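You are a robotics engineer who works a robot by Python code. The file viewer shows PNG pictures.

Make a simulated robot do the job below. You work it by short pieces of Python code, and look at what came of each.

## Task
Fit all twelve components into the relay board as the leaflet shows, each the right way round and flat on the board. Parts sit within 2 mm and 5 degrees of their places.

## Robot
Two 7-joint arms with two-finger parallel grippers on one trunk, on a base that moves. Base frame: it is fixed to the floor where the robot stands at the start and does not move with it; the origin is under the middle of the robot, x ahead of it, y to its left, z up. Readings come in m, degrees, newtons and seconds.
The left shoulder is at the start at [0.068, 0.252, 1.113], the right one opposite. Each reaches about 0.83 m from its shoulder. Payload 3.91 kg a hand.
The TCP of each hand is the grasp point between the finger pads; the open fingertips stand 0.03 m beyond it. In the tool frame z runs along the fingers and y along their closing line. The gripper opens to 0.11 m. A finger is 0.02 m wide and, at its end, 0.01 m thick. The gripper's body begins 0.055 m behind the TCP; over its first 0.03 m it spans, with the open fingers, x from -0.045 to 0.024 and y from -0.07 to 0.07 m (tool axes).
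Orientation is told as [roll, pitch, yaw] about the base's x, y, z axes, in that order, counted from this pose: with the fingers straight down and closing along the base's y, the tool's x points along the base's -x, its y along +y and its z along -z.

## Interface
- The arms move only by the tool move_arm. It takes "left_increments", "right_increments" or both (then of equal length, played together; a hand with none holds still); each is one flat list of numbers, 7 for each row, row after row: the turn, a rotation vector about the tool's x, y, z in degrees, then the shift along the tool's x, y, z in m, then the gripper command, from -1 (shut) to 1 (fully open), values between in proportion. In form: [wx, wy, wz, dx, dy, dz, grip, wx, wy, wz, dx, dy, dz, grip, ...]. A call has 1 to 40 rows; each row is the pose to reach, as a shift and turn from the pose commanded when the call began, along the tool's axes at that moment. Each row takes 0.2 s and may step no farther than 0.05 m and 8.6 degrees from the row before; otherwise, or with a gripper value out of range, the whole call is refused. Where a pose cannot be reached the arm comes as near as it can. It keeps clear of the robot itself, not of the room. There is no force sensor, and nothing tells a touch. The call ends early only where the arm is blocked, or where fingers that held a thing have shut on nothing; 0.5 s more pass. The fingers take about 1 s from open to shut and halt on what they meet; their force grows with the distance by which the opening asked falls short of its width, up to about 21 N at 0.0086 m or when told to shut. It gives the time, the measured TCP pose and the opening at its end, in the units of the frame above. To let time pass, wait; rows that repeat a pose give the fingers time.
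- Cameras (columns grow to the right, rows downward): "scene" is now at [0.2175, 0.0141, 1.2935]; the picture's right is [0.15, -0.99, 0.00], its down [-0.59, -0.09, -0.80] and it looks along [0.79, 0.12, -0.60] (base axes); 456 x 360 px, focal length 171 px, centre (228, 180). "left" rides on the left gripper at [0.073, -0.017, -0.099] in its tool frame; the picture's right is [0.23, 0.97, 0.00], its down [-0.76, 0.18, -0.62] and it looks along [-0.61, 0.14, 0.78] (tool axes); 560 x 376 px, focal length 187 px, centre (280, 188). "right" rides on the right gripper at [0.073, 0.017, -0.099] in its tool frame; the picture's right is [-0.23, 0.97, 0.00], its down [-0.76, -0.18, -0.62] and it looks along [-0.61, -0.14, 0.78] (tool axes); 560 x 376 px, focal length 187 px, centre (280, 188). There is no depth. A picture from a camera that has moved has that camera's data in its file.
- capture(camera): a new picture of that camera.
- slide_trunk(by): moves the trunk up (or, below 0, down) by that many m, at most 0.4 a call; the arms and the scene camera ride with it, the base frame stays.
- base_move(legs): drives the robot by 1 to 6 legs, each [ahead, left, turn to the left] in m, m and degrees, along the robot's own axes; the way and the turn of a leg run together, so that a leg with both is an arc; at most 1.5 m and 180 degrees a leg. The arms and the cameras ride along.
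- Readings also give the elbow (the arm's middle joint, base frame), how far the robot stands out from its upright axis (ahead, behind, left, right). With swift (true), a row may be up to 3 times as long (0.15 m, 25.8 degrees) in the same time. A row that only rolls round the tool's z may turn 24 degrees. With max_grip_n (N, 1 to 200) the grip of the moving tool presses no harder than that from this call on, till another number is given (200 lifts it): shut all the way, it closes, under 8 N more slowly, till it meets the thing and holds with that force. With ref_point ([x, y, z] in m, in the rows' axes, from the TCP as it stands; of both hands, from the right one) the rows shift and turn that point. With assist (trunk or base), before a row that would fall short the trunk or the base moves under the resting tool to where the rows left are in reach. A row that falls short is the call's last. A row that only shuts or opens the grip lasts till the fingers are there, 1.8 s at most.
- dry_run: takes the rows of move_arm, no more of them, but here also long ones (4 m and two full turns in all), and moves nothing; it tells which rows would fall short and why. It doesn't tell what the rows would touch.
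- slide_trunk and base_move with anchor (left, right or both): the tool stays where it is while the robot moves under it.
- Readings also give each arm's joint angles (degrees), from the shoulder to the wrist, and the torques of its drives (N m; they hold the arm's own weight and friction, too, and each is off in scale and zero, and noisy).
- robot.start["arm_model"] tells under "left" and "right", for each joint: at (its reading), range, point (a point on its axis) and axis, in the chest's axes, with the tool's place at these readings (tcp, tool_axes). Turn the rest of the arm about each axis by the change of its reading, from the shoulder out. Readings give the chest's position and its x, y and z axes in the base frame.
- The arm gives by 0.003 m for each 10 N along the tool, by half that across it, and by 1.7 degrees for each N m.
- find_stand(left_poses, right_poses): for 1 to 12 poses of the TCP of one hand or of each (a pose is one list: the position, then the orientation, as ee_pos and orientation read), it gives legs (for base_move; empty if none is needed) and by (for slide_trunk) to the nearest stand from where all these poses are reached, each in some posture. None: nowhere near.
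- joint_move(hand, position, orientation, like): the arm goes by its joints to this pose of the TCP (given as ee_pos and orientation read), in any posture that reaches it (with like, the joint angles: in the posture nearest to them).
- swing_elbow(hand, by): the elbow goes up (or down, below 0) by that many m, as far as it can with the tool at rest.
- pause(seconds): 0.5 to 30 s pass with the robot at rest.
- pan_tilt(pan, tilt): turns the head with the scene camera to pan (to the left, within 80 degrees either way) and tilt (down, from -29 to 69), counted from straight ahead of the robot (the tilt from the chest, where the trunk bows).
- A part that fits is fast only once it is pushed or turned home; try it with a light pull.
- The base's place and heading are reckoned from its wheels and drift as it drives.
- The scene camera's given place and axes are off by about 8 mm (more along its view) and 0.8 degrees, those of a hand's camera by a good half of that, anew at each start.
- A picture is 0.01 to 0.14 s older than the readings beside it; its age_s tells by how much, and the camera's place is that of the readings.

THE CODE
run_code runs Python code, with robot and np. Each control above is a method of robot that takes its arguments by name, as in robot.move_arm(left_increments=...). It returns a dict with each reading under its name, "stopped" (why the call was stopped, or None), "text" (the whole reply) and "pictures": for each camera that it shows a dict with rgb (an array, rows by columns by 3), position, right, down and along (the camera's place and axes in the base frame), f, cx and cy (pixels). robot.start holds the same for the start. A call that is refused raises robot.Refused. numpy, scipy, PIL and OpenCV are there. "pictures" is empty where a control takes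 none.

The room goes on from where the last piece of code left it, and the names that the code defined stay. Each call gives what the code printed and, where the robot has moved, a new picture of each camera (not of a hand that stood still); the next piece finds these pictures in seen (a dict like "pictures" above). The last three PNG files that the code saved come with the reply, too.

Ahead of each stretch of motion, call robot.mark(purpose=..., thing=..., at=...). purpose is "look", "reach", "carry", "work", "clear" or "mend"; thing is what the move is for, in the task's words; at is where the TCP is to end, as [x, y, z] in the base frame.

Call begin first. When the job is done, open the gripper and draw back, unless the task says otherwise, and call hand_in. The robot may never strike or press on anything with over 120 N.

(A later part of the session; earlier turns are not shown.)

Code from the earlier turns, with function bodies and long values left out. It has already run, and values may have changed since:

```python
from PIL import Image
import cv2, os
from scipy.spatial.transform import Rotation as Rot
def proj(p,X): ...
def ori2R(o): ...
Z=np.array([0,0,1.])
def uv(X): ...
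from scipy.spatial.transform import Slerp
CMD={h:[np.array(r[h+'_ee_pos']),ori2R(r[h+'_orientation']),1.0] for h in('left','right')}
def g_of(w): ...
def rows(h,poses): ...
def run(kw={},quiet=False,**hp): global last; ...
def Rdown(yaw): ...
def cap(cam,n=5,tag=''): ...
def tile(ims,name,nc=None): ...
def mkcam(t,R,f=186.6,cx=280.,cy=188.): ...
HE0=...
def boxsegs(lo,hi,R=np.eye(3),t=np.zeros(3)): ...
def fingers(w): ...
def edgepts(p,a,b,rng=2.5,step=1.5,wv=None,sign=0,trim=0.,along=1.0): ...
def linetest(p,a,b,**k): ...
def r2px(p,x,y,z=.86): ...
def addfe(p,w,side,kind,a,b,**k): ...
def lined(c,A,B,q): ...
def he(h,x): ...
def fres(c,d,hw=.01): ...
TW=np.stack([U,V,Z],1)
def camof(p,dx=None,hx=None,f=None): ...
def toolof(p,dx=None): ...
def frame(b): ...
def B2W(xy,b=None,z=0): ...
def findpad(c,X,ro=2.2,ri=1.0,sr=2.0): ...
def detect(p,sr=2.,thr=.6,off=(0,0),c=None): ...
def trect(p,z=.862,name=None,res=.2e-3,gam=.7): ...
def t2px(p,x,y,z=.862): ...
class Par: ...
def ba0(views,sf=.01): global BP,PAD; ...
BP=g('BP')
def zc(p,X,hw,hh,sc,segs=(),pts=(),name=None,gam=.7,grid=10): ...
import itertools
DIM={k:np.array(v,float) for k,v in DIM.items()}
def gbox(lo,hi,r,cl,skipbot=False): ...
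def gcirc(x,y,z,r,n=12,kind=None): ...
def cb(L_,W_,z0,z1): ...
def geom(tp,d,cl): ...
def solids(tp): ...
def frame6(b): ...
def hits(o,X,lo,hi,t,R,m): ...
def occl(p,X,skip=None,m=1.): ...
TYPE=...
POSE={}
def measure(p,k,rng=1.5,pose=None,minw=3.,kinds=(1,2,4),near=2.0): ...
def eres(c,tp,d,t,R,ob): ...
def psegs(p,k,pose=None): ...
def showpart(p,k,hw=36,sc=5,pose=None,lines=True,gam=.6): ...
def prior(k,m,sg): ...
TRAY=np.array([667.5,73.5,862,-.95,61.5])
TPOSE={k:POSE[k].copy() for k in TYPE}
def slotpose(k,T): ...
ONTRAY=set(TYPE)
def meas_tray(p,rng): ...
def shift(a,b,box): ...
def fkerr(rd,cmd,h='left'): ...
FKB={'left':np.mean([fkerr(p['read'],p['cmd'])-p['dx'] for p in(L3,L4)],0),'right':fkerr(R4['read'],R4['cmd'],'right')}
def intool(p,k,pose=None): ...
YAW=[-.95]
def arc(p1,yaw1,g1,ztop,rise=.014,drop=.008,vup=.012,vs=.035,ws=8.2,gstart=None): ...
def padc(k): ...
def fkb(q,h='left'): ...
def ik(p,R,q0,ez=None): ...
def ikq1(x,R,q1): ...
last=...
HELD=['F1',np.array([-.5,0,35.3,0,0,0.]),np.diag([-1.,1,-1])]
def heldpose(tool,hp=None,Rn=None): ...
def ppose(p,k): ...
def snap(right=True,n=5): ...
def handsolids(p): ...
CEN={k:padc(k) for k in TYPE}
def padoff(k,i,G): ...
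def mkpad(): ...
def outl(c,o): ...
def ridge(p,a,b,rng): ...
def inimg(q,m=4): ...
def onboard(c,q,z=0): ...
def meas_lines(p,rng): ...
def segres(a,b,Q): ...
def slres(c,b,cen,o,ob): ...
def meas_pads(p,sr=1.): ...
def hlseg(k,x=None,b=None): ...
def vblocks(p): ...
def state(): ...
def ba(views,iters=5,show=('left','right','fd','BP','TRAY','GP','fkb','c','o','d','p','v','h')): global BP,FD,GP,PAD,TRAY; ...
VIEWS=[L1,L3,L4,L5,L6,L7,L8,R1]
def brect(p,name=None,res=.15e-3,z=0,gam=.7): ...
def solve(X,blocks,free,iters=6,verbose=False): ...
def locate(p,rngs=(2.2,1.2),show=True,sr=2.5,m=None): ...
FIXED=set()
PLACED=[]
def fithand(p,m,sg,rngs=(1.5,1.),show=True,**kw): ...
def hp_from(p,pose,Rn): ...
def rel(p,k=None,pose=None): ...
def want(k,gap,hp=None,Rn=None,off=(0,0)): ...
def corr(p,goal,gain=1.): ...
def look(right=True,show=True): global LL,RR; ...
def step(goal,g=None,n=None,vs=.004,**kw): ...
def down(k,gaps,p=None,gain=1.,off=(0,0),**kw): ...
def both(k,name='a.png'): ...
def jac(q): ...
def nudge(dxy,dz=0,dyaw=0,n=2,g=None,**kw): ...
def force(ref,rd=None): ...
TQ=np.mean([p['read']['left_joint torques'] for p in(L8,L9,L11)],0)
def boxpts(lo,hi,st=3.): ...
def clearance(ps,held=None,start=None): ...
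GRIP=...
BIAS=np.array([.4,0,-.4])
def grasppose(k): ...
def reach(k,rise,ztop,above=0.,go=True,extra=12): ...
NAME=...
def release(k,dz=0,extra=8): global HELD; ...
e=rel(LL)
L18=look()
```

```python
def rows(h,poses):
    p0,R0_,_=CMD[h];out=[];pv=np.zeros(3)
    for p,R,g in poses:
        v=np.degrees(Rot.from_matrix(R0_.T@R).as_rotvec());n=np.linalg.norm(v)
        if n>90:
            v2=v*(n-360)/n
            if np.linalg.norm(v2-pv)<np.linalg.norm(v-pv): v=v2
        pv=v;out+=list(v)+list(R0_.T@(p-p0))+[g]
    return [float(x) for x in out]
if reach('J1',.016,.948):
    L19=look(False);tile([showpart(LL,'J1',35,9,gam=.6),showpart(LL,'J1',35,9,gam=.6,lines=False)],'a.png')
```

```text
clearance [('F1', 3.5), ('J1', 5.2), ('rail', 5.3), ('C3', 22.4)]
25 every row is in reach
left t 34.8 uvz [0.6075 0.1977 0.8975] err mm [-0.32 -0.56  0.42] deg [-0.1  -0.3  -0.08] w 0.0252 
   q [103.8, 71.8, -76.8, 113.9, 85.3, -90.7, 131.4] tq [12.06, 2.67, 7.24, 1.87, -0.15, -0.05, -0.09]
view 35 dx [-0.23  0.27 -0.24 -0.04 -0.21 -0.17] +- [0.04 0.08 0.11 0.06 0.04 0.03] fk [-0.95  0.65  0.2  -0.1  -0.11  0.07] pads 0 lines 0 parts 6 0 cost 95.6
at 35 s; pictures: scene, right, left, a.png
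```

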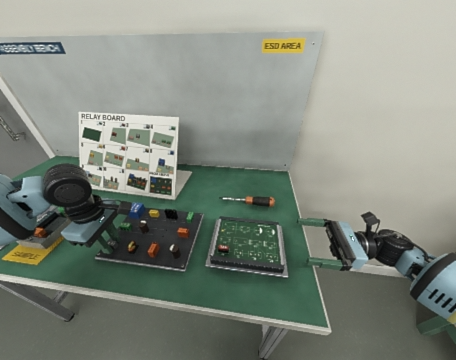

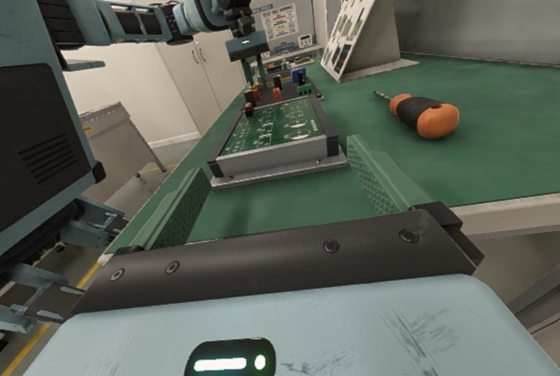

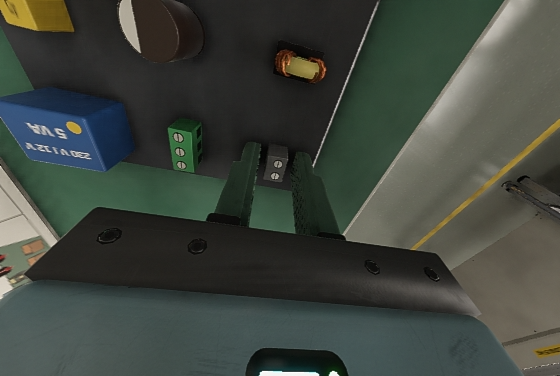

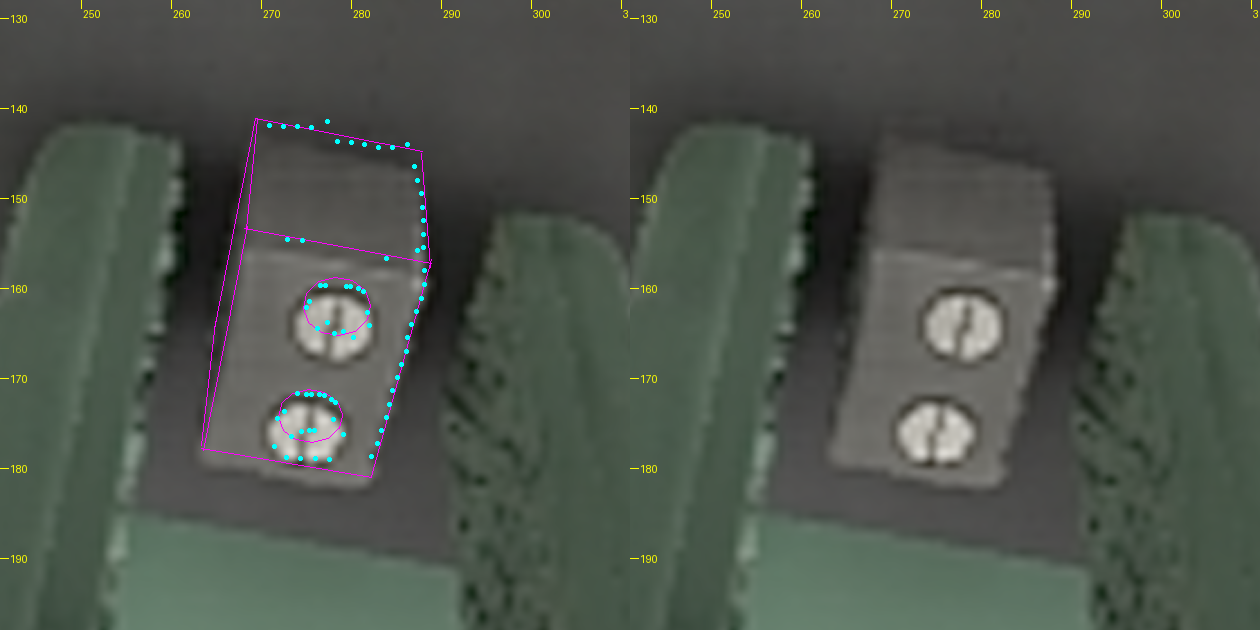

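```python
tile([showpart(LL,k,48,4) for k in('T1','J2','J1','L1','C2','C1')],'a.png',3)
LL['dx']=LL['dx']+[0,-1.4,0,0,0,0];locate(LL,(3,2,1.2))
tile([showpart(LL,k,48,4) for k in('T1','J2','J1','L1','C2','C1')],'b.png',3)
```

```text
view 35 dx [-0.38 -1.29 -0.22 -0.09 -0.24 -0.04] +- [0.04 0.07 0.09 0.06 0.04 0.03] fk [-0.95  0.65  0.2  -0.1  -0.11  0.07] pads 0 lines 0 parts 6 0 cost 123.5
at 35 s; pictures: a.png, b.png
```

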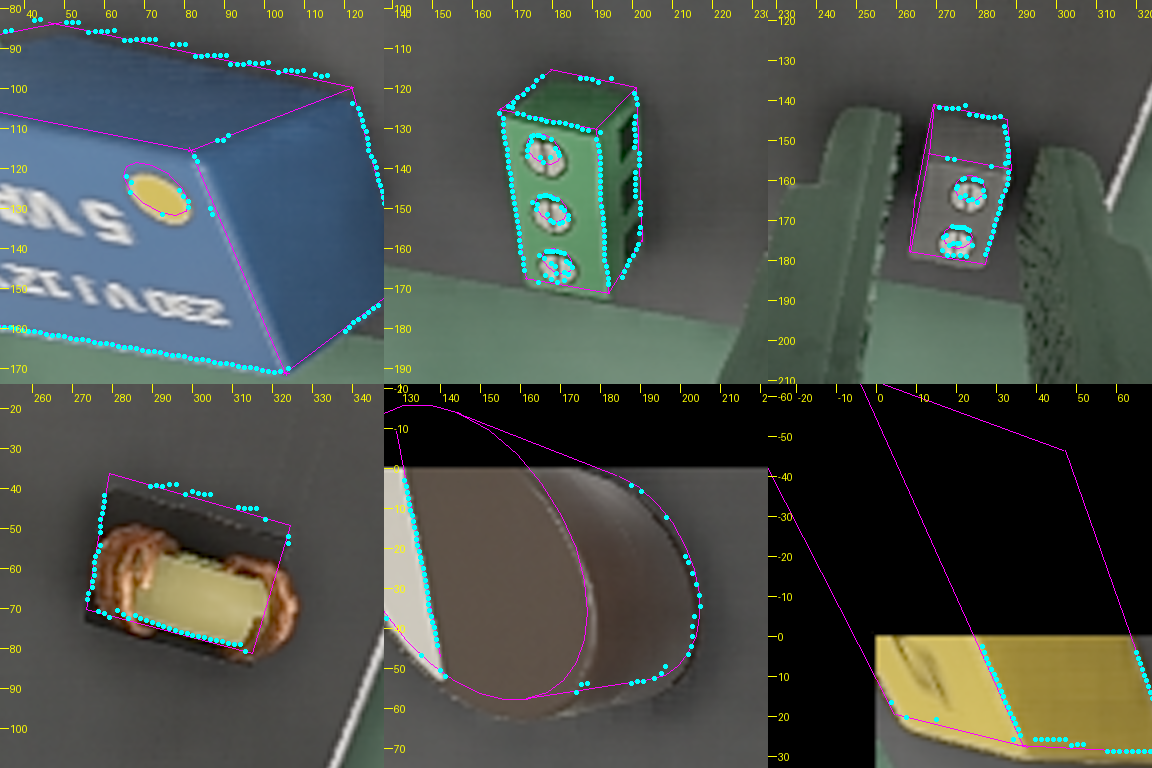

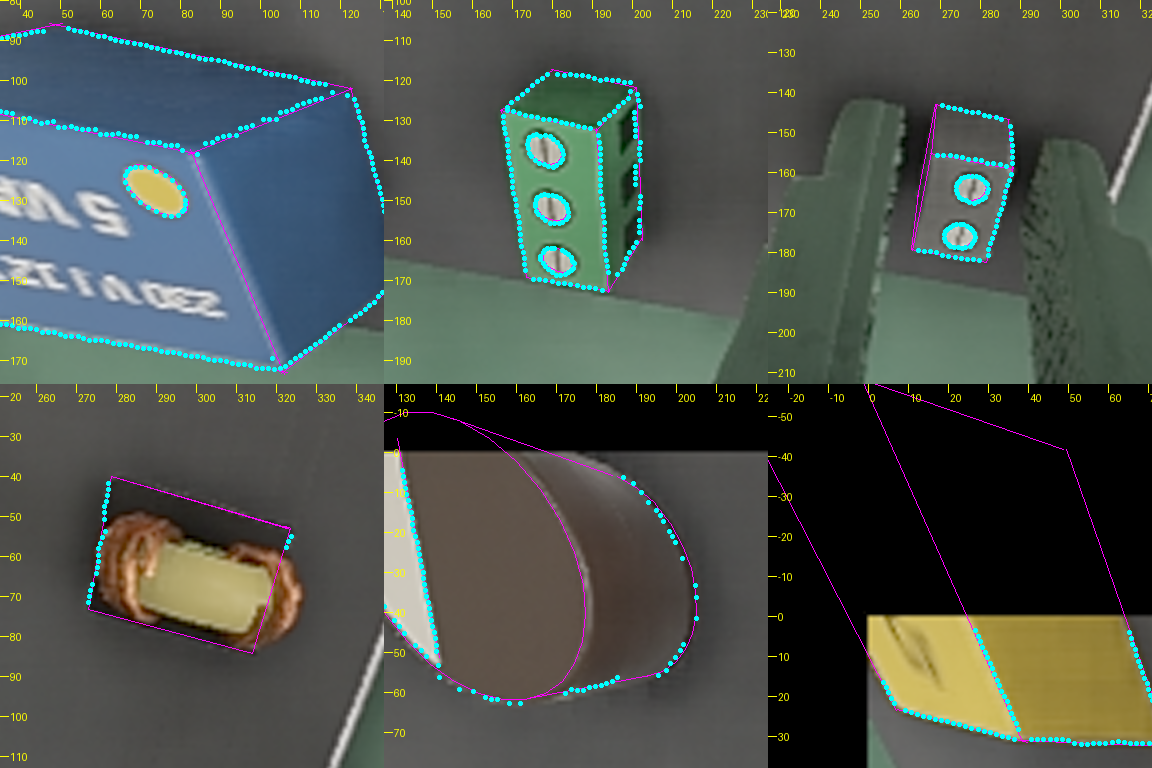

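```python
def coarse(p,m):
    p['dx']=m.copy();c=camof(p);X=[];X2=[]
    for k in list(p['ontray'])+list(p.get('placed',())):
        t,R=ppose(p,k);A,B,kd,_=geom(TYPE[k],DIM[TYPE[k]],R.T@(c['position']-t)*1e3);x=[];x2=[]
        for a,b,v in zip(A,B,kd):
            if v in(1,2,4):
                n=max(1,int(np.linalg.norm(b-a)/2))
                for f in(np.arange(n)+.5)/n: x.append(a+(b-a)*f);x2.append(a+(b-a)*(f+.01))
        x=np.array(x)@R.T*1e-3+t;x2=np.array(x2)@R.T*1e-3+t;ok=((x-c['position'])@c['along']>.02)&inimg(proj(c,x),8)&~occl(p,x,k,3);X+=list(x[ok]);X2+=list(x2[ok])
    if len(X)<40: return m
    X=np.array(X);T=proj(c,np.array(X2))-proj(c,X);T/=np.linalg.norm(T,axis=1)[:,None]
    im=cv2.GaussianBlur(p['img'].astype(np.float32),(0,0),.7);gx,gy=cv2.Sobel(im,-1,1,0)/8,cv2.Sobel(im,-1,0,1)/8;best=(0,None)
    for d in itertools.product(np.arange(-3,3.1,.4),np.arange(-3,3.1,.4),(-1.6,-.8,0,.8,1.6)):
        q=(proj(c,X-TW@np.array(d)*1e-3)-.5).astype(np.float32)[None];a=cv2.remap(gx,q[...,0],q[...,1],1)[0];b=cv2.remap(gy,q[...,0],q[...,1],1)[0]
        s_=np.sqrt(np.linalg.norm(a*T[:,1:]-b*T[:,:1],axis=1)).mean()
        if s_>best[0]: best=(s_,d)
    return m+np.r_[best[1],0,0,0]
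def look(right=True,show=True,co=False):
    global LL,RR
    if right: LL,RR=snap()
    else: LL=snap(False)
    LL['placed']=list(PLACED);m=fkerr(last,CMD)-FKB['left']
    m2=uv(np.array(last['left_ee_pos'])-CMD['left'][0])*1e3;m3=uv(LL['position']-CMD['left'][0]-CMD['left'][1]@HE0['left'][0])*1e3;m[:3]=(m[:3]+m2+m3)/3
    m[3:]=(m[3:]+uv(Rot.from_matrix(ori2R(last['left_orientation'])@CMD['left'][1].T).as_rotvec(degrees=True)))/2
    LL['dx']=coarse(LL,m) if co else m.copy();locate(LL,(1.6,1.1) if co else(2.2,1.2),show=show,m=m)
    if LL['held'] and not co: print('   REL',rel(LL).round(2))
    return LL
VIEWS+=[L18,L19];ba(VIEWS,5,('left','BP','TRAY','d','fd'));print(L19['dx'])
def grip(k,**kw):
    global HELD,PRE,H0
    PRE=LL;t,y=grasppose(k);goal=corr(LL,(t,Rdown(y)),.8)
    run(left=[(goal[0],goal[1],g_of((GRIP[k][2]+5)*1e-3)),(goal[0],goal[1],-1.)],**kw)
    Rn=np.round(Rdown(y).T@frame6(TPOSE[k])[1]);ONTRAY.discard(k);HELD=[k,np.array([0,0,GRIP[k][1]+30.,0,0,0]),Rn];look(False,co=True)
    h0=hp_from(LL,frame6(TPOSE[k]),Rn);print('from tray',h0.round(2));h0[1]=-.2;h0[3]=0
    if TYPE[k]!='cap': h0[5]=0
    H0=h0.copy();HELD[1]=fithand(LL,h0,[.4,.25,.08,.15,.2,.3 if TYPE[k]!='cap' else 2]).copy()
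    tile([showpart(LL,k,35,7,gam=.6),showpart(LL,k,35,7,gam=.6,lines=False),showpart(PRE,k,35,7,gam=.6,lines=False)],'a.png')
grip('J1')
```

```text
cost 809.5320959053427
left [-4.22  3.39  6.7  -0.35  0.08  0.39] +- [0.23 0.19 0.44 0.04 0.05 0.1 ] 
fd [ 0.66 -0.37] +- [0.13 0.16] 
BP [ 657.06 -173.87  878.48   -0.93] +- [0.8  0.72 0.83 0.1 ] 
TRAY [668.06  73.63 861.03  -0.94  61.99] +- [0.72 0.72 0.83 0.1  0.04] 
('d', 'fuse') [27.41 11.38 11.92 25.65  8.76 17.73  0.68] +- [0.41 0.41 0.81 1.13 1.61 1.13 0.3 ] 
('d', 'grey') [20.39 14.05 18.97  0.63  0.92  2.51] +- [0.17 0.12 0.13 0.16 0.07 0.04] 
('d', 'green') [30.59 13.89 18.82  0.59  1.12  2.41] +- [0.15 0.11 0.11 0.16 0.05 0.03] 
('d', 'yel') [25.92 12.34 19.39  0.68] +- [0.23 0.22 0.18 0.27] 
('d', 'relay') [ 29.    13.1   24.72   0.66 -11.58   1.98   5.  ] +- [0.07 0.06 0.14 0.13 0.06 0.05 1.  ] 
('d', 'choke') [25.1  15.38  3.34  0.24] +- [0.11 0.46 0.22 0.19] 
('d', 'tr') [ 41.45  34.77  31.7    1.17 -14.24 -10.73   3.31] +- [0.2  0.17 0.16 0.27 0.13 0.11 0.06] 
('d', 'hs') [34.35 11.66 37.41  0.19] +- [0.24 0.21 0.22 0.1 ] 
('d', 'cap') [20.72 35.11  4.54  0.41] +- [0.07 0.14 0.04 0.12] 
[-0.5062 -0.7365 -0.1426 -0.1687 -0.1617 -0.0199]
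left t 35.5 uvz [0.6077 0.1985 0.8984] err mm [-0.73 -0.73  1.28] deg [-0.03  0.07 -0.08] w 0.0131 
   q [103.9, 71.5, -76.8, 113.5, 85.3, -91.2, 131.1] tq [11.99, 3.24, 7.41, 1.55, -0.09, 0.02, -0.06]
view 36 dx [-0.05 -0.48 -0.25 -0.08  0.07 -0.14] +- [0.04 0.06 0.11 0.05 0.04 0.02] fk [-1.35 -0.44  0.55 -0.    0.07 -0.09] pads 0 lines 0 parts 5 0 cost 79.3
from tray [ 0.15  0.23 35.87  0.2   0.05 -0.42]
in hand [-0.13 -0.   35.86  0.02  0.04  0.01] +- [0.08 0.09 0.08 0.15 0.18 0.28] n 77 cost 16.8
at 36 s; pictures: scene, left, a.png
```

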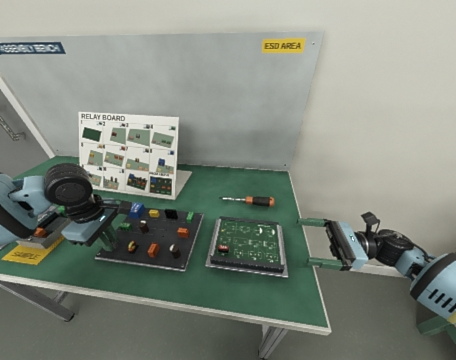

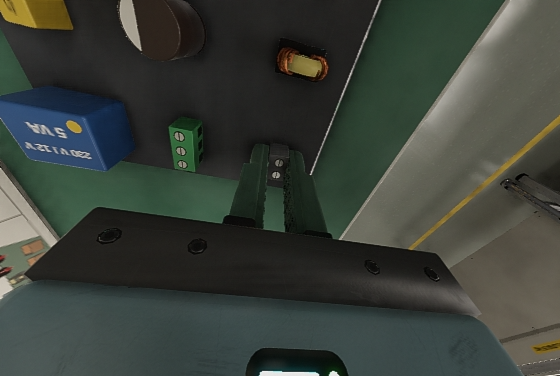

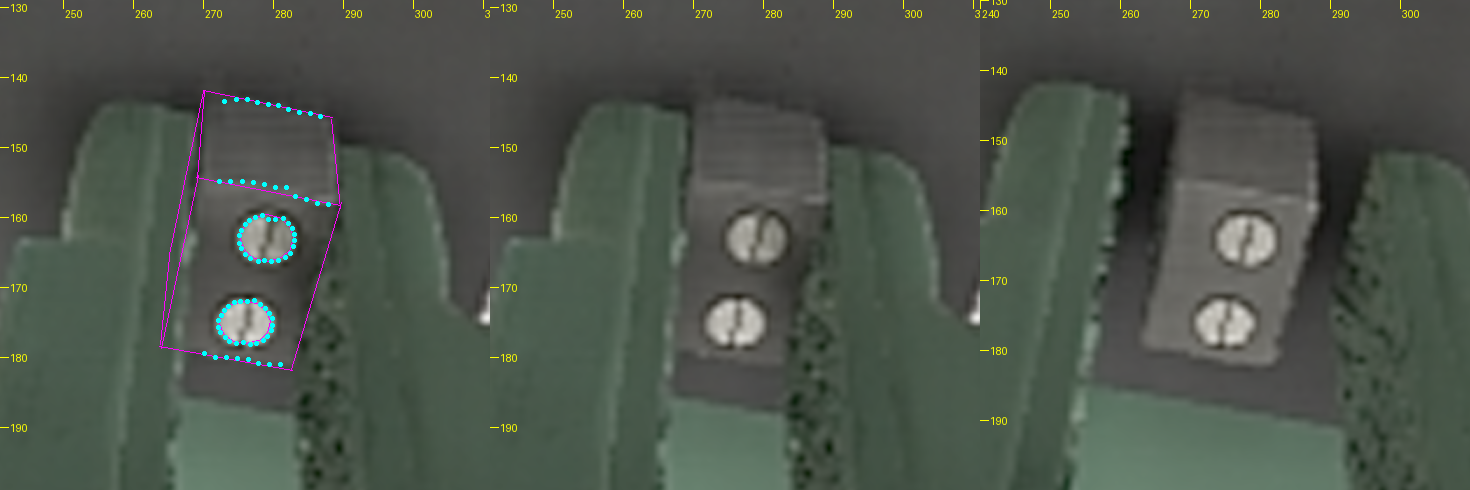

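```python
def carry(k,ztop,gap=7.5,drop=.012,rise=.012,go=True,bias=(0,-.3,-.4)):
    global TQ
    t,R=want(k,gap);y=-90+BP[3];t=t-TW@np.array(bias)*1e-3;ps=arc(t,y,CMD['left'][2],ztop,rise=rise,drop=drop,vup=.011)
    dR=Rot.from_matrix(R@Rdown(y).T).as_rotvec();d0=Rot.from_matrix(CMD['left'][1]@Rdown(YAW[0]).T).as_rotvec();N=len(ps)
    ps=[(p,Rot.from_rotvec(dR*min(1,(i+1)/(N-1))+d0*max(0,1-i/(N-1))).as_matrix()@Rk,g) for i,(p,Rk,g) in enumerate(ps)]
    ok=clearance(ps,HELD)>3;d=robot.dry_run(left_increments=rows('left',ps));print(len(ps),d['text'])
    if ok and go and 'every row is' in d['text']:
        robot.mark(purpose='carry',thing=NAME[k],at=[float(x) for x in want(k,0)[0]]);run(left=ps);YAW[0]=y;TQ=np.array(last['left_joint torques'])
        look();h=HELD[1].copy();fithand(LL,h,[.4,.25,.08,.15,.2,.3 if TYPE[k]!='cap' else 2]);print('   REL',rel(LL).round(2));both(k);return True
carry('J1',.955)
```

```text
clearance [('rail', 9.8), ('F1', 13.2), ('C3', 17.6), ('L1', 24.6)]
26 every row is in reach
left t 41.0 uvz [ 0.6213 -0.1513  0.9226] err mm [0.1  0.73 0.36] deg [ 0.03 -0.28 -0.08] w 0.0131 
   q [111.3, 17.9, -81.0, 100.7, 83.8, -97.8, -8.5] tq [18.21, -0.9, 7.48, 1.9, -0.2, -0.09, 0.05]
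view 37 dx [-0.11  1.83 -0.08  0.08 -0.15 -0.07] +- [0.04 0.07 0.14 0.06 0.06 0.03] fk [-0.7   0.88  0.19  0.04 -0.27 -0.08] pads 11 lines 5 parts 0 0 cost 45.4
   REL [-2.18 -0.05  7.82  0.15  0.08 -0.07]
in hand [-0.08  0.02 35.86  0.03  0.08 -0.02] +- [0.08 0.09 0.08 0.15 0.18 0.28] n 76 cost 9.6
   REL [-2.23 -0.03  7.83  0.15  0.12 -0.04]
at 41 s; pictures: scene, right, left, a.png
```

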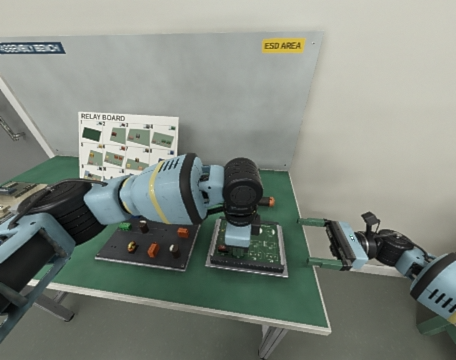

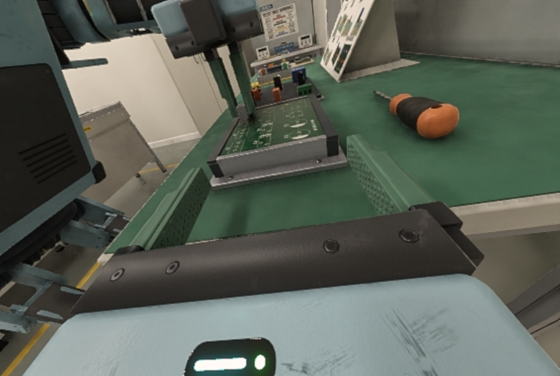

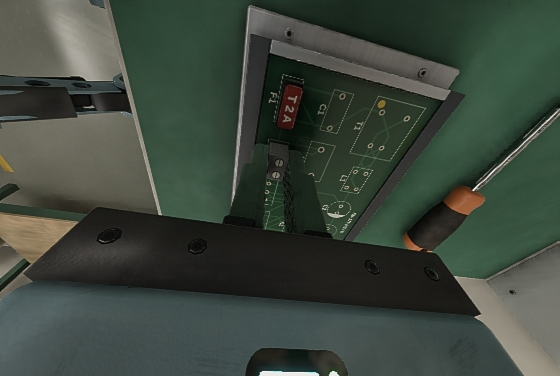

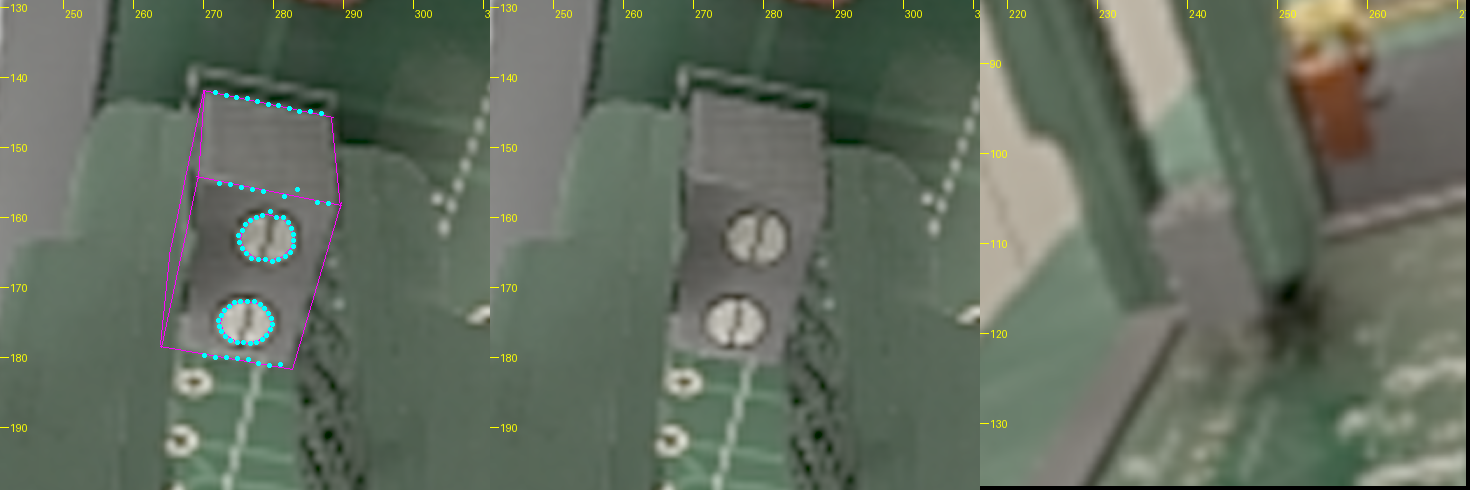

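```python
HELD[1]=LL['held'][1].copy()
def status(k):
    look();both(k);print('   force',force(TQ).round(1))
down('J1',[6.8,5.6,4.3,3.0],gain=.9);status('J1')
```

```text
left t 42.2 uvz [ 0.6213 -0.1532  0.9177] err mm [0.04 0.74 0.3 ] deg [ 0.26  0.08 -0.12] w 0.0131 
   q [110.8, 17.3, -81.3, 100.0, 83.6, -97.6, -8.6] tq [17.66, -2.0, 7.47, 2.03, 0.01, 0.35, -0.04]
view 39 dx [-0.2   1.27 -0.02  0.29  0.18 -0.12] +- [0.04 0.07 0.13 0.06 0.06 0.03] fk [-1.    0.29  0.06  0.24  0.08 -0.12] pads 11 lines 5 parts 0 0 cost 49.1
   REL [ 0.25 -0.29  3.05 -0.32  0.21 -0.06]
   force [0.6 2.4 1. ]
at 42 s; pictures: scene, right, left, a.png
```

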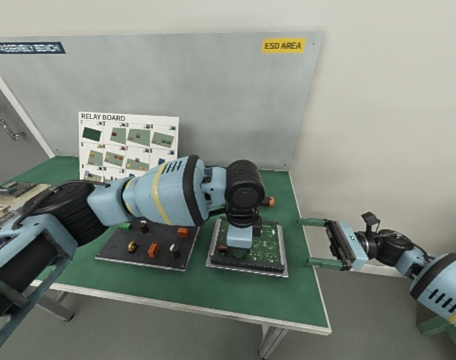

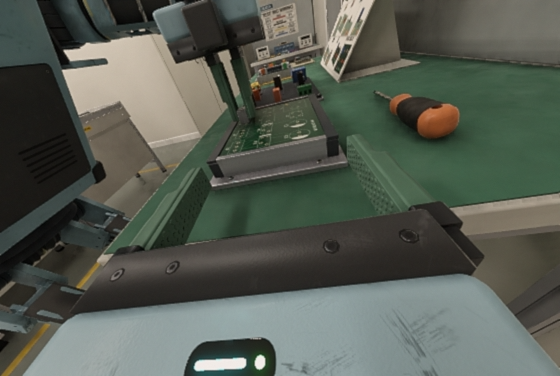

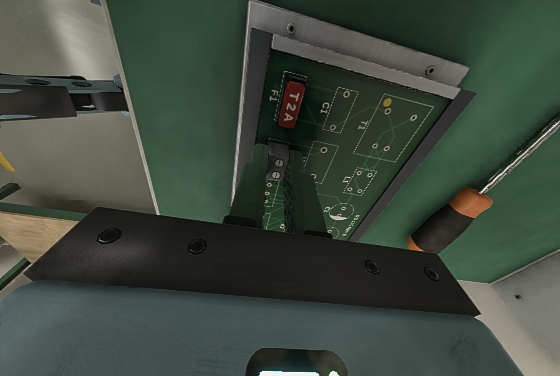

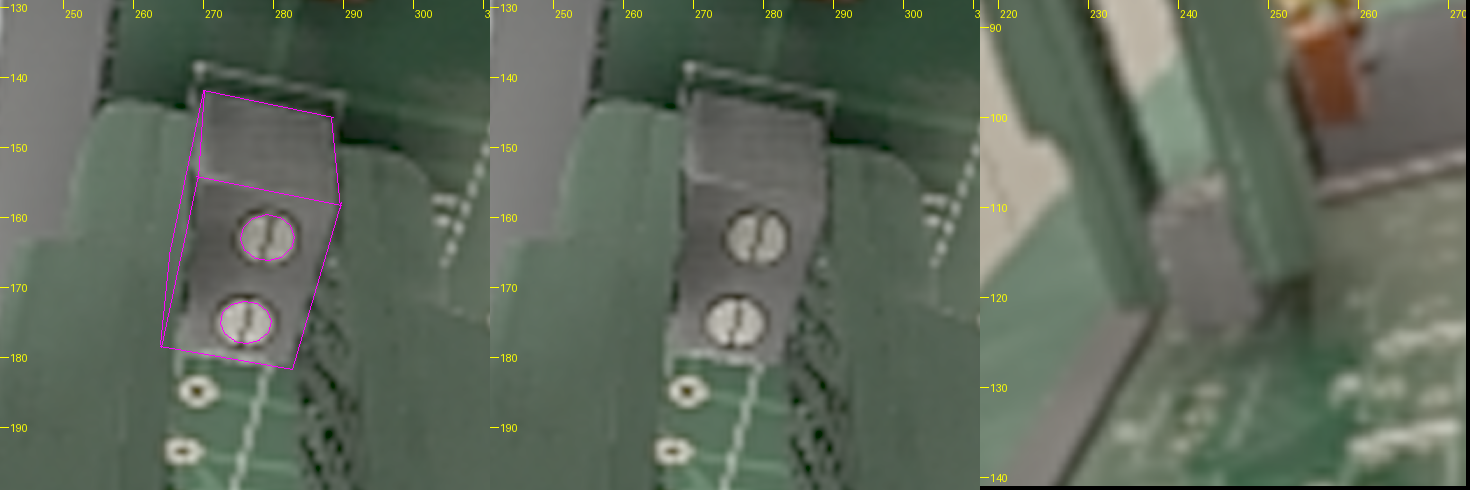

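```python
def press(k,depth=7.,extra=(0,0)):
    robot.mark(purpose='work',thing=NAME[k],at=[float(x) for x in want(k,0)[0]])
    e=rel(LL);nudge(-e[:2]+extra,-e[2]-depth,0,n=3);status(k)
press('J1',8,(-.4,0))
if rel(LL)[2]<.6:
    nudge([0,0],8+2,0,n=3);status('J1')
```

```text
left t 43.0 uvz [ 0.6212 -0.1531  0.9141] err mm [-0.34  0.22  7.74] deg [ 0.05 -0.21 -0.02] w 0.0131 
   q [110.4, 17.4, -81.4, 100.0, 83.0, -97.3, -8.8] tq [10.4, -1.19, 1.7, 0.98, -0.28, 0.53, -0.09]
view 41 dx [-0.47  0.68  8.12  0.16 -0.12 -0.14] +- [0.04 0.07 0.12 0.06 0.06 0.03] fk [-0.86 -0.36  8.28  0.09 -0.21 -0.1 ] pads 11 lines 5 parts 0 0 cost 47.5
   REL [ 0.27 -0.07  0.15 -0.02  0.09 -0.08]
   force [-1.   3.1 19.4]
left t 43.9 uvz [ 0.6214 -0.1534  0.9158] err mm [-0.2  -0.03 -0.56] deg [ 0.16  0.09 -0.22] w 0.0131 
   q [110.5, 17.5, -81.2, 100.1, 83.4, -97.5, -8.8] tq [17.99, -0.21, 7.77, 2.4, -0.02, 0.05, -0.04]
view 43 dx [-0.27  0.75 -1.    0.12  0.21 -0.15] +- [0.04 0.07 0.13 0.06 0.06 0.03] fk [-0.73  0.24 -0.5   0.13  0.11 -0.21] pads 11 lines 5 parts 0 0 cost 47.4
   REL [ 0.22 -0.08  1.02 -0.35  0.05 -0.09]
   force [ 0.8  0.5 -0.5]
at 44 s; pictures: scene, right, a.png
```

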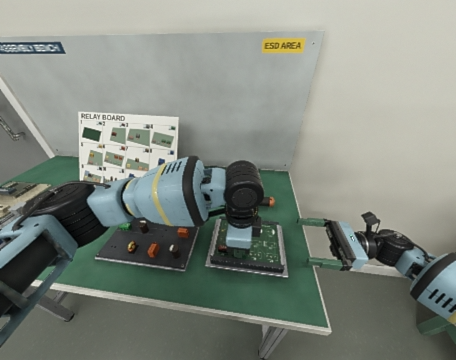

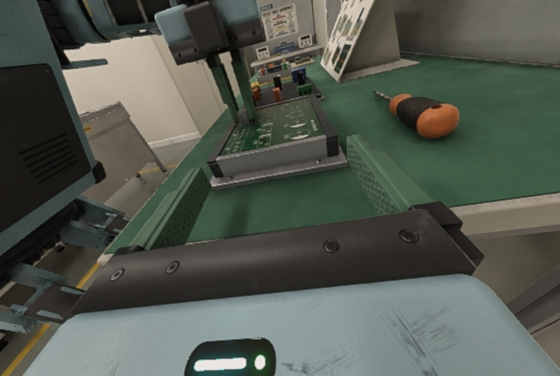

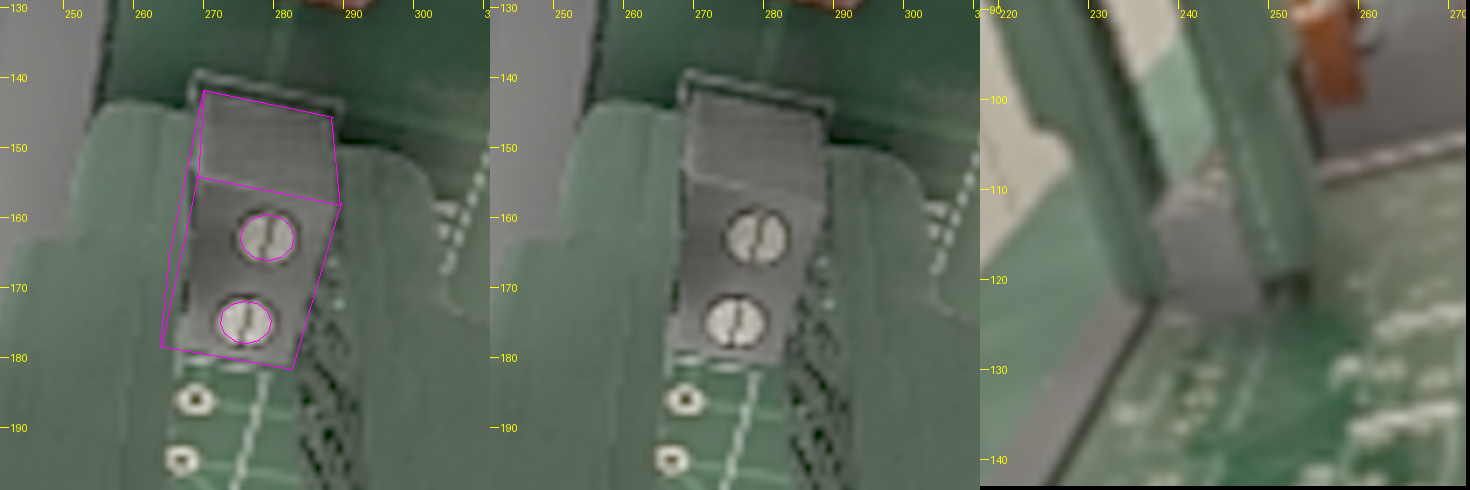

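```python
nudge([-.1,0],-2.4,0,n=1);look(False);print(force(TQ).round(1))
def fitplaced(k,views,show=True,sg=(.6,.6,1.5,2,3,3),store=True):
    m=np.r_[POSE[k][:2],BP[2],POSE[k][3],0,0];X={'p':m.copy()}
    for rng in(1.5,1.):
        Bk=[prior('p',m,sg)]
        for p in views:
            ob=measure(p,k,rng,pose=frame6(X['p']))
            if ob: p.setdefault('E',{})[k]=ob;Bk.append((lambda b,c=camof(p),ob=ob:eres(c,TYPE[k],DIM[TYPE[k]],*frame6(b),ob)/.2,['p'],.2))
        sd,cost=solve(X,Bk,['p'])
    if show: print(k,'placed',rel(None,k,frame6(X['p'])).round(2),'+-',sd['p'][[1,0,2,4,5,3]].round(2))
    if store: POSE[k]=X['p'][:4].copy()
    return X['p']
def letgo(k,dz=0,extra=8):
    release(k,dz,extra);look();fitplaced(k,[LL],sg=(.6,.6,.02,2,.05,.05));FIXED.add(k);VIEWS.append(LL)
    tile([showpart(LL,k,35,7,gam=.5),showpart(LL,k,35,7,gam=.5,lines=False),showpart(RR,k,27,9,gam=.6,lines=False)],'b.png')
def arrive(k):
    look(False,co=True);VIEWS.append(LL);print('part in tool',(intool(LL,k)[0]*1e3).round(2));tile([showpart(LL,k,40,8,gam=.6),showpart(LL,k,40,8,gam=.6,lines=False)],'c.png')
letgo('J1')
if reach('J2',.017,.95): arrive('J2')
```

```text
left t 44.3 uvz [ 0.6223 -0.154   0.9143] err mm [ 0.67 -0.76  0.34] deg [ 0.06  0.09 -0.12] w 0.0131 
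   q [110.4, 17.5, -81.2, 100.1, 83.2, -97.4, -8.8] tq [16.87, -0.65, 6.55, 2.15, -0.23, -0.07, 0.04]
view 45 dx [-0.34  0.69  0.61  0.06  0.15 -0.13] +- [0.04 0.07 0.12 0.06 0.06 0.03] fk [-0.05 -0.05  0.81  0.04  0.04 -0.15] pads 11 lines 5 parts 0 0 cost 46.2
   REL [ 0.21 -0.11  0.23 -0.29 -0.02 -0.07]
[0.1 0.1 2.9]
left t 44.9 uvz [ 0.6213 -0.1539  0.914 ] err mm [-0.32 -0.61  0.04] deg [ 0.15 -0.01 -0.12] w 0.0211 
   q [110.3, 17.5, -81.3, 100.1, 83.1, -97.4, -8.8] tq [17.5, -0.7, 7.45, 2.18, -0.08, -0.07, -0.03]
view 46 dx [-0.33  0.6  -0.55  0.15  0.09 -0.11] +- [0.03 0.06 0.08 0.06 0.05 0.03] fk [-0.76  0.18  0.16  0.15  0.01 -0.15] pads 14 lines 6 parts 0 0 cost 51.0
J1 placed [ 0.41 -0.2  -0.   -0.    0.   -0.32] +- [0.07 0.07 0.02 0.05 0.05 0.58]
clearance [('J1', 2.9), ('rail', 5.2), ('J2', 5.6), ('T1', 13.1)]
15 every row is in reach
left t 48.3 uvz [0.6691 0.2001 0.8975] err mm [-0.57  2.53  0.08] deg [-0.2   0.1  -0.16] w 0.0238 
   q [104.9, 62.8, -76.1, 99.3, 84.2, -92.5, -54.7] tq [14.7, 2.71, 7.28, 2.2, -0.18, -0.04, -0.01]
view 48 dx [-0.12  1.76 -0.3  -0.19  0.21 -0.09] +- [0.07 0.1  0.13 0.07 0.07 0.06] fk [-0.99  2.38 -0.29 -0.16  0.12 -0.13] pads 0 lines 0 parts 4 0 cost 46.1
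part in tool [-1.63  0.68 36.11]
at 48 s; pictures: scene, right, left, b.png, c.png
```

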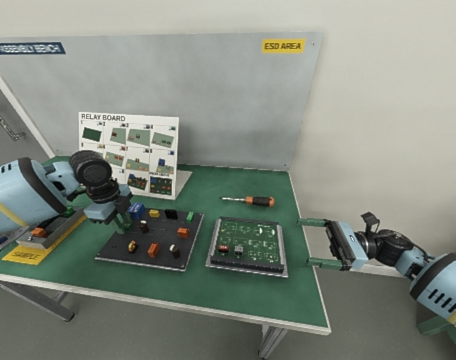

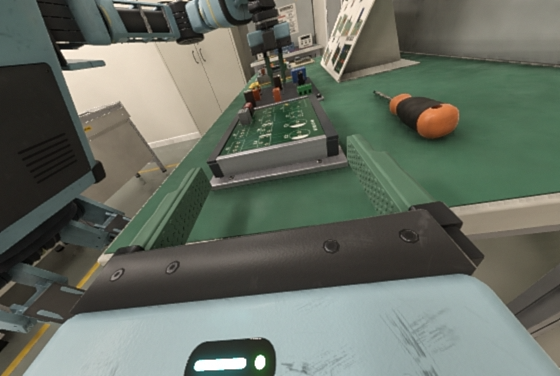

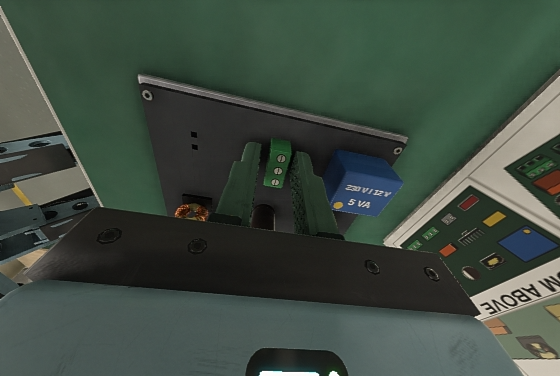

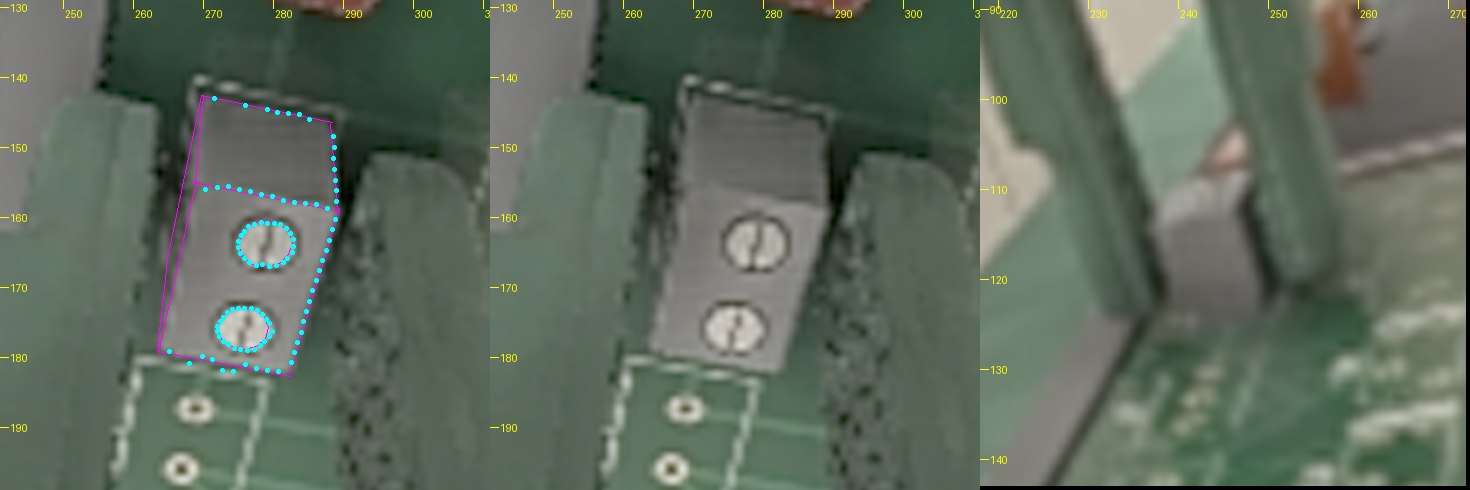

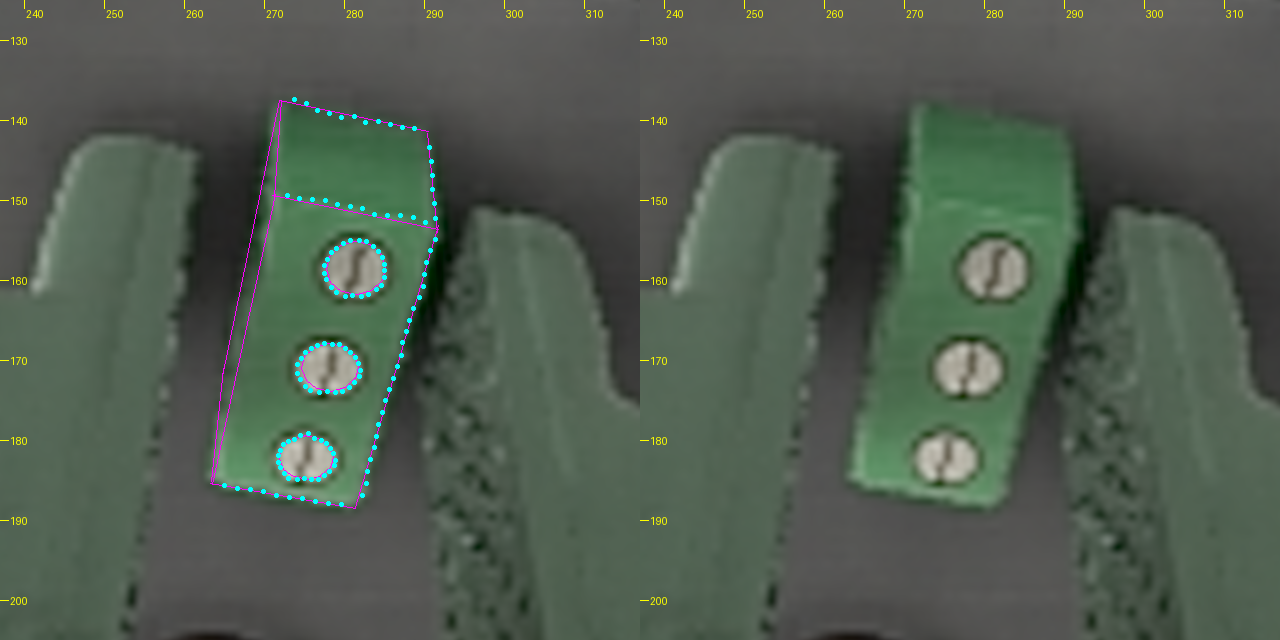

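```python
grip('J2');Image.open('a.png').save('b.png')
if abs(last['left_width']-.0131)<.001: carry('J2',.955,bias=(-.2,.8,-.3))
```

```text
left t 49.2 uvz [0.6708 0.1978 0.8977] err mm [0.61 1.65 0.45] deg [-0.05 -0.03 -0.24] w 0.0129 
   q [104.9, 62.5, -76.1, 99.6, 83.8, -92.5, -54.2] tq [14.37, 2.8, 7.7, 2.22, -0.19, -0.02, -0.01]
view 49 dx [ 0.4   1.01  0.01 -0.06  0.06 -0.18] +- [0.11 0.12 0.14 0.08 0.07 0.06] fk [-0.49  1.35  0.08 -0.05  0.   -0.24] pads 0 lines 0 parts 4 0 cost 37.9
from tray [ 0.33 -0.57 36.24  0.1  -0.09 -0.04]
in hand [-1.03 -0.15 36.21 -0.02 -0.11 -0.03] +- [0.08 0.07 0.08 0.14 0.18 0.22] n 95 cost 27.5
clearance [('rail', 10.1), ('J1', 10.3), ('C2', 17.0), ('F1', 17.4)]
17 every row is in reach
left t 53.1 uvz [ 0.6216 -0.1941  0.9205] err mm [ 0.68  0.08 -1.99] deg [ 0.09 -0.22 -0.04] w 0.0129 
   q [111.9, 10.6, -82.3, 94.4, 83.5, -97.0, -7.4] tq [18.31, -0.42, 7.07, 2.14, -0.21, -0.07, -0.02]
view 50 dx [ 0.67  0.6  -1.28  0.13 -0.23 -0.05] +- [0.04 0.06 0.09 0.05 0.04 0.02] fk [ 0.17  0.05 -1.02  0.06 -0.23 -0.07] pads 16 lines 7 parts 0 1 cost 95.2
   REL [ 0.1   1.02  6.52  0.22  0.14 -0.05]
in hand [-1.11 -0.12 36.19 -0.04 -0.02 -0.03] +- [0.08 0.07 0.08 0.15 0.18 0.23] n 106 cost 18.2
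   REL [ 0.18  1.04  6.53  0.24  0.23 -0.05]
at 53 s; pictures: scene, right, left, b.png, a.png
```

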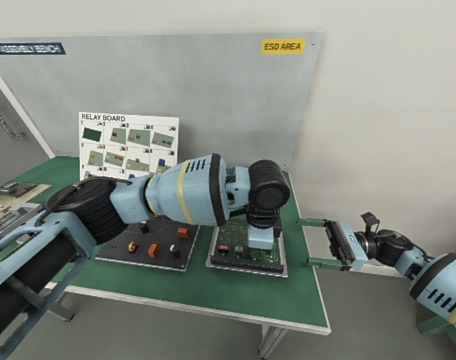

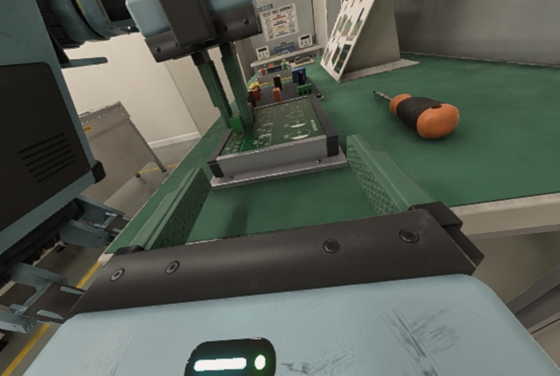

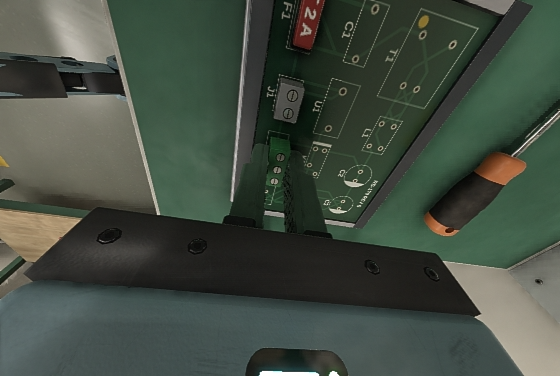

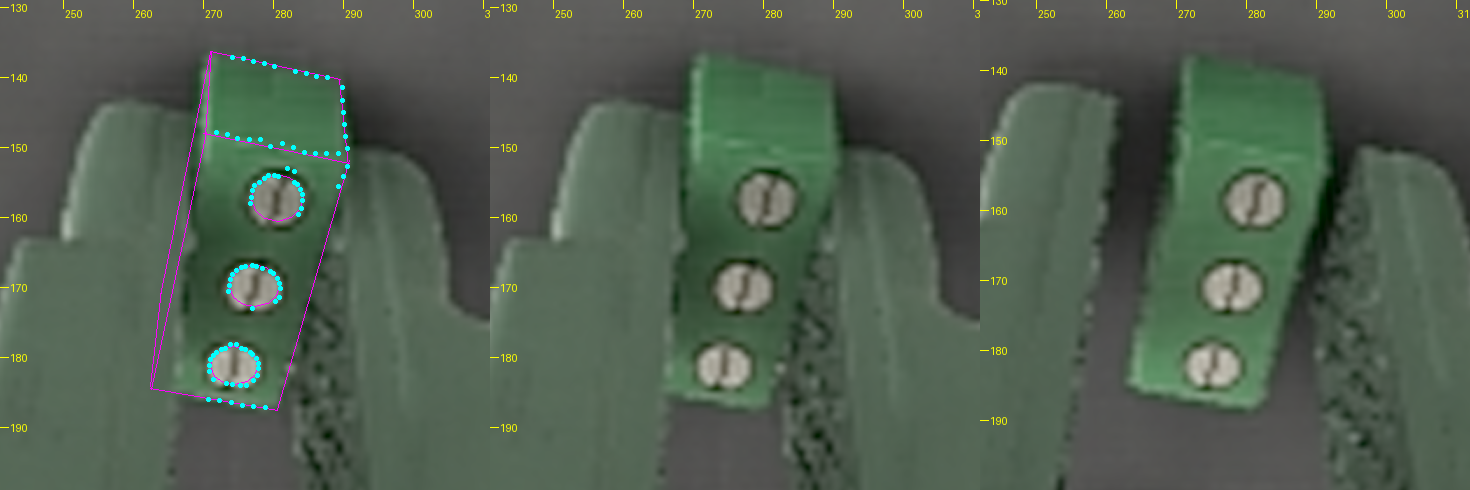

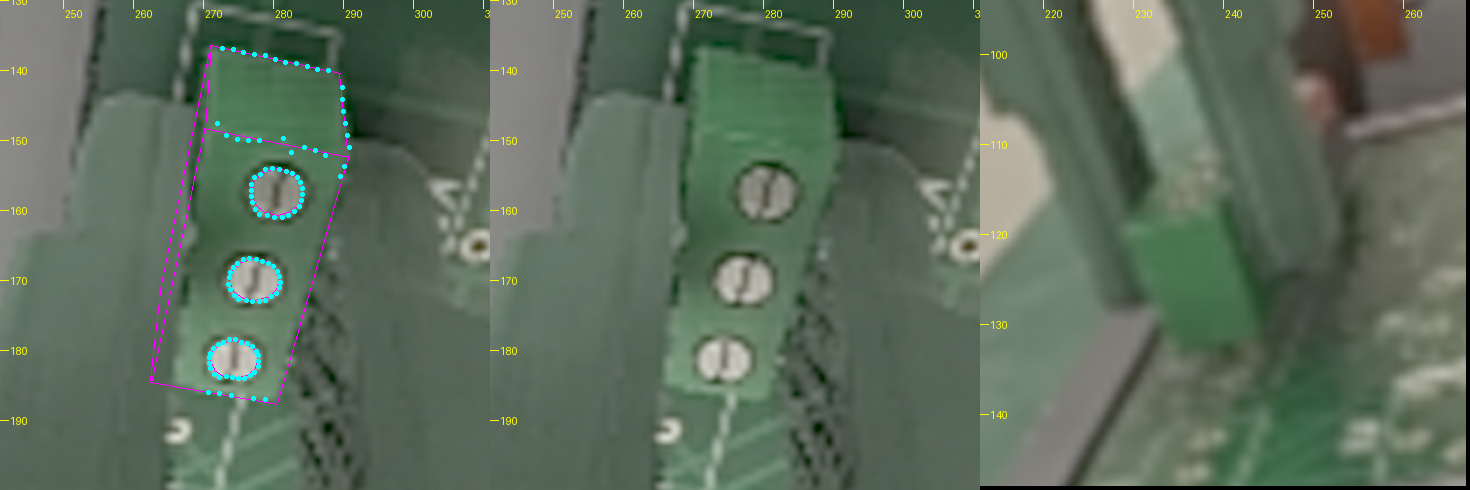

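```python
HELD[1]=LL['held'][1].copy();VIEWS.append(LL)
down('J2',[6.0,5.2,4.2,3.0],gain=.9);status('J2')
```

```text
left t 54.2 uvz [ 0.6217 -0.1941  0.9183] err mm [ 1.6  -0.34 -0.53] deg [ 0.31  0.05 -0.19] w 0.0129 
   q [111.5, 10.6, -82.4, 94.2, 83.6, -96.9, -7.6] tq [18.14, -0.7, 7.28, 1.99, -0.13, -0.02, -0.04]
view 52 dx [ 0.85  0.11 -0.46  0.32  0.12 -0.06] +- [0.03 0.06 0.1  0.04 0.04 0.02] fk [ 0.41 -1.01 -0.15  0.27  0.06 -0.18] pads 16 lines 6 parts 0 1 cost 96.3
   REL [ 0.3   0.04  3.7  -0.33  0.2  -0.02]
   force [ 0.2  0.3 -0.2]
at 54 s; pictures: scene, right, left, a.png
```

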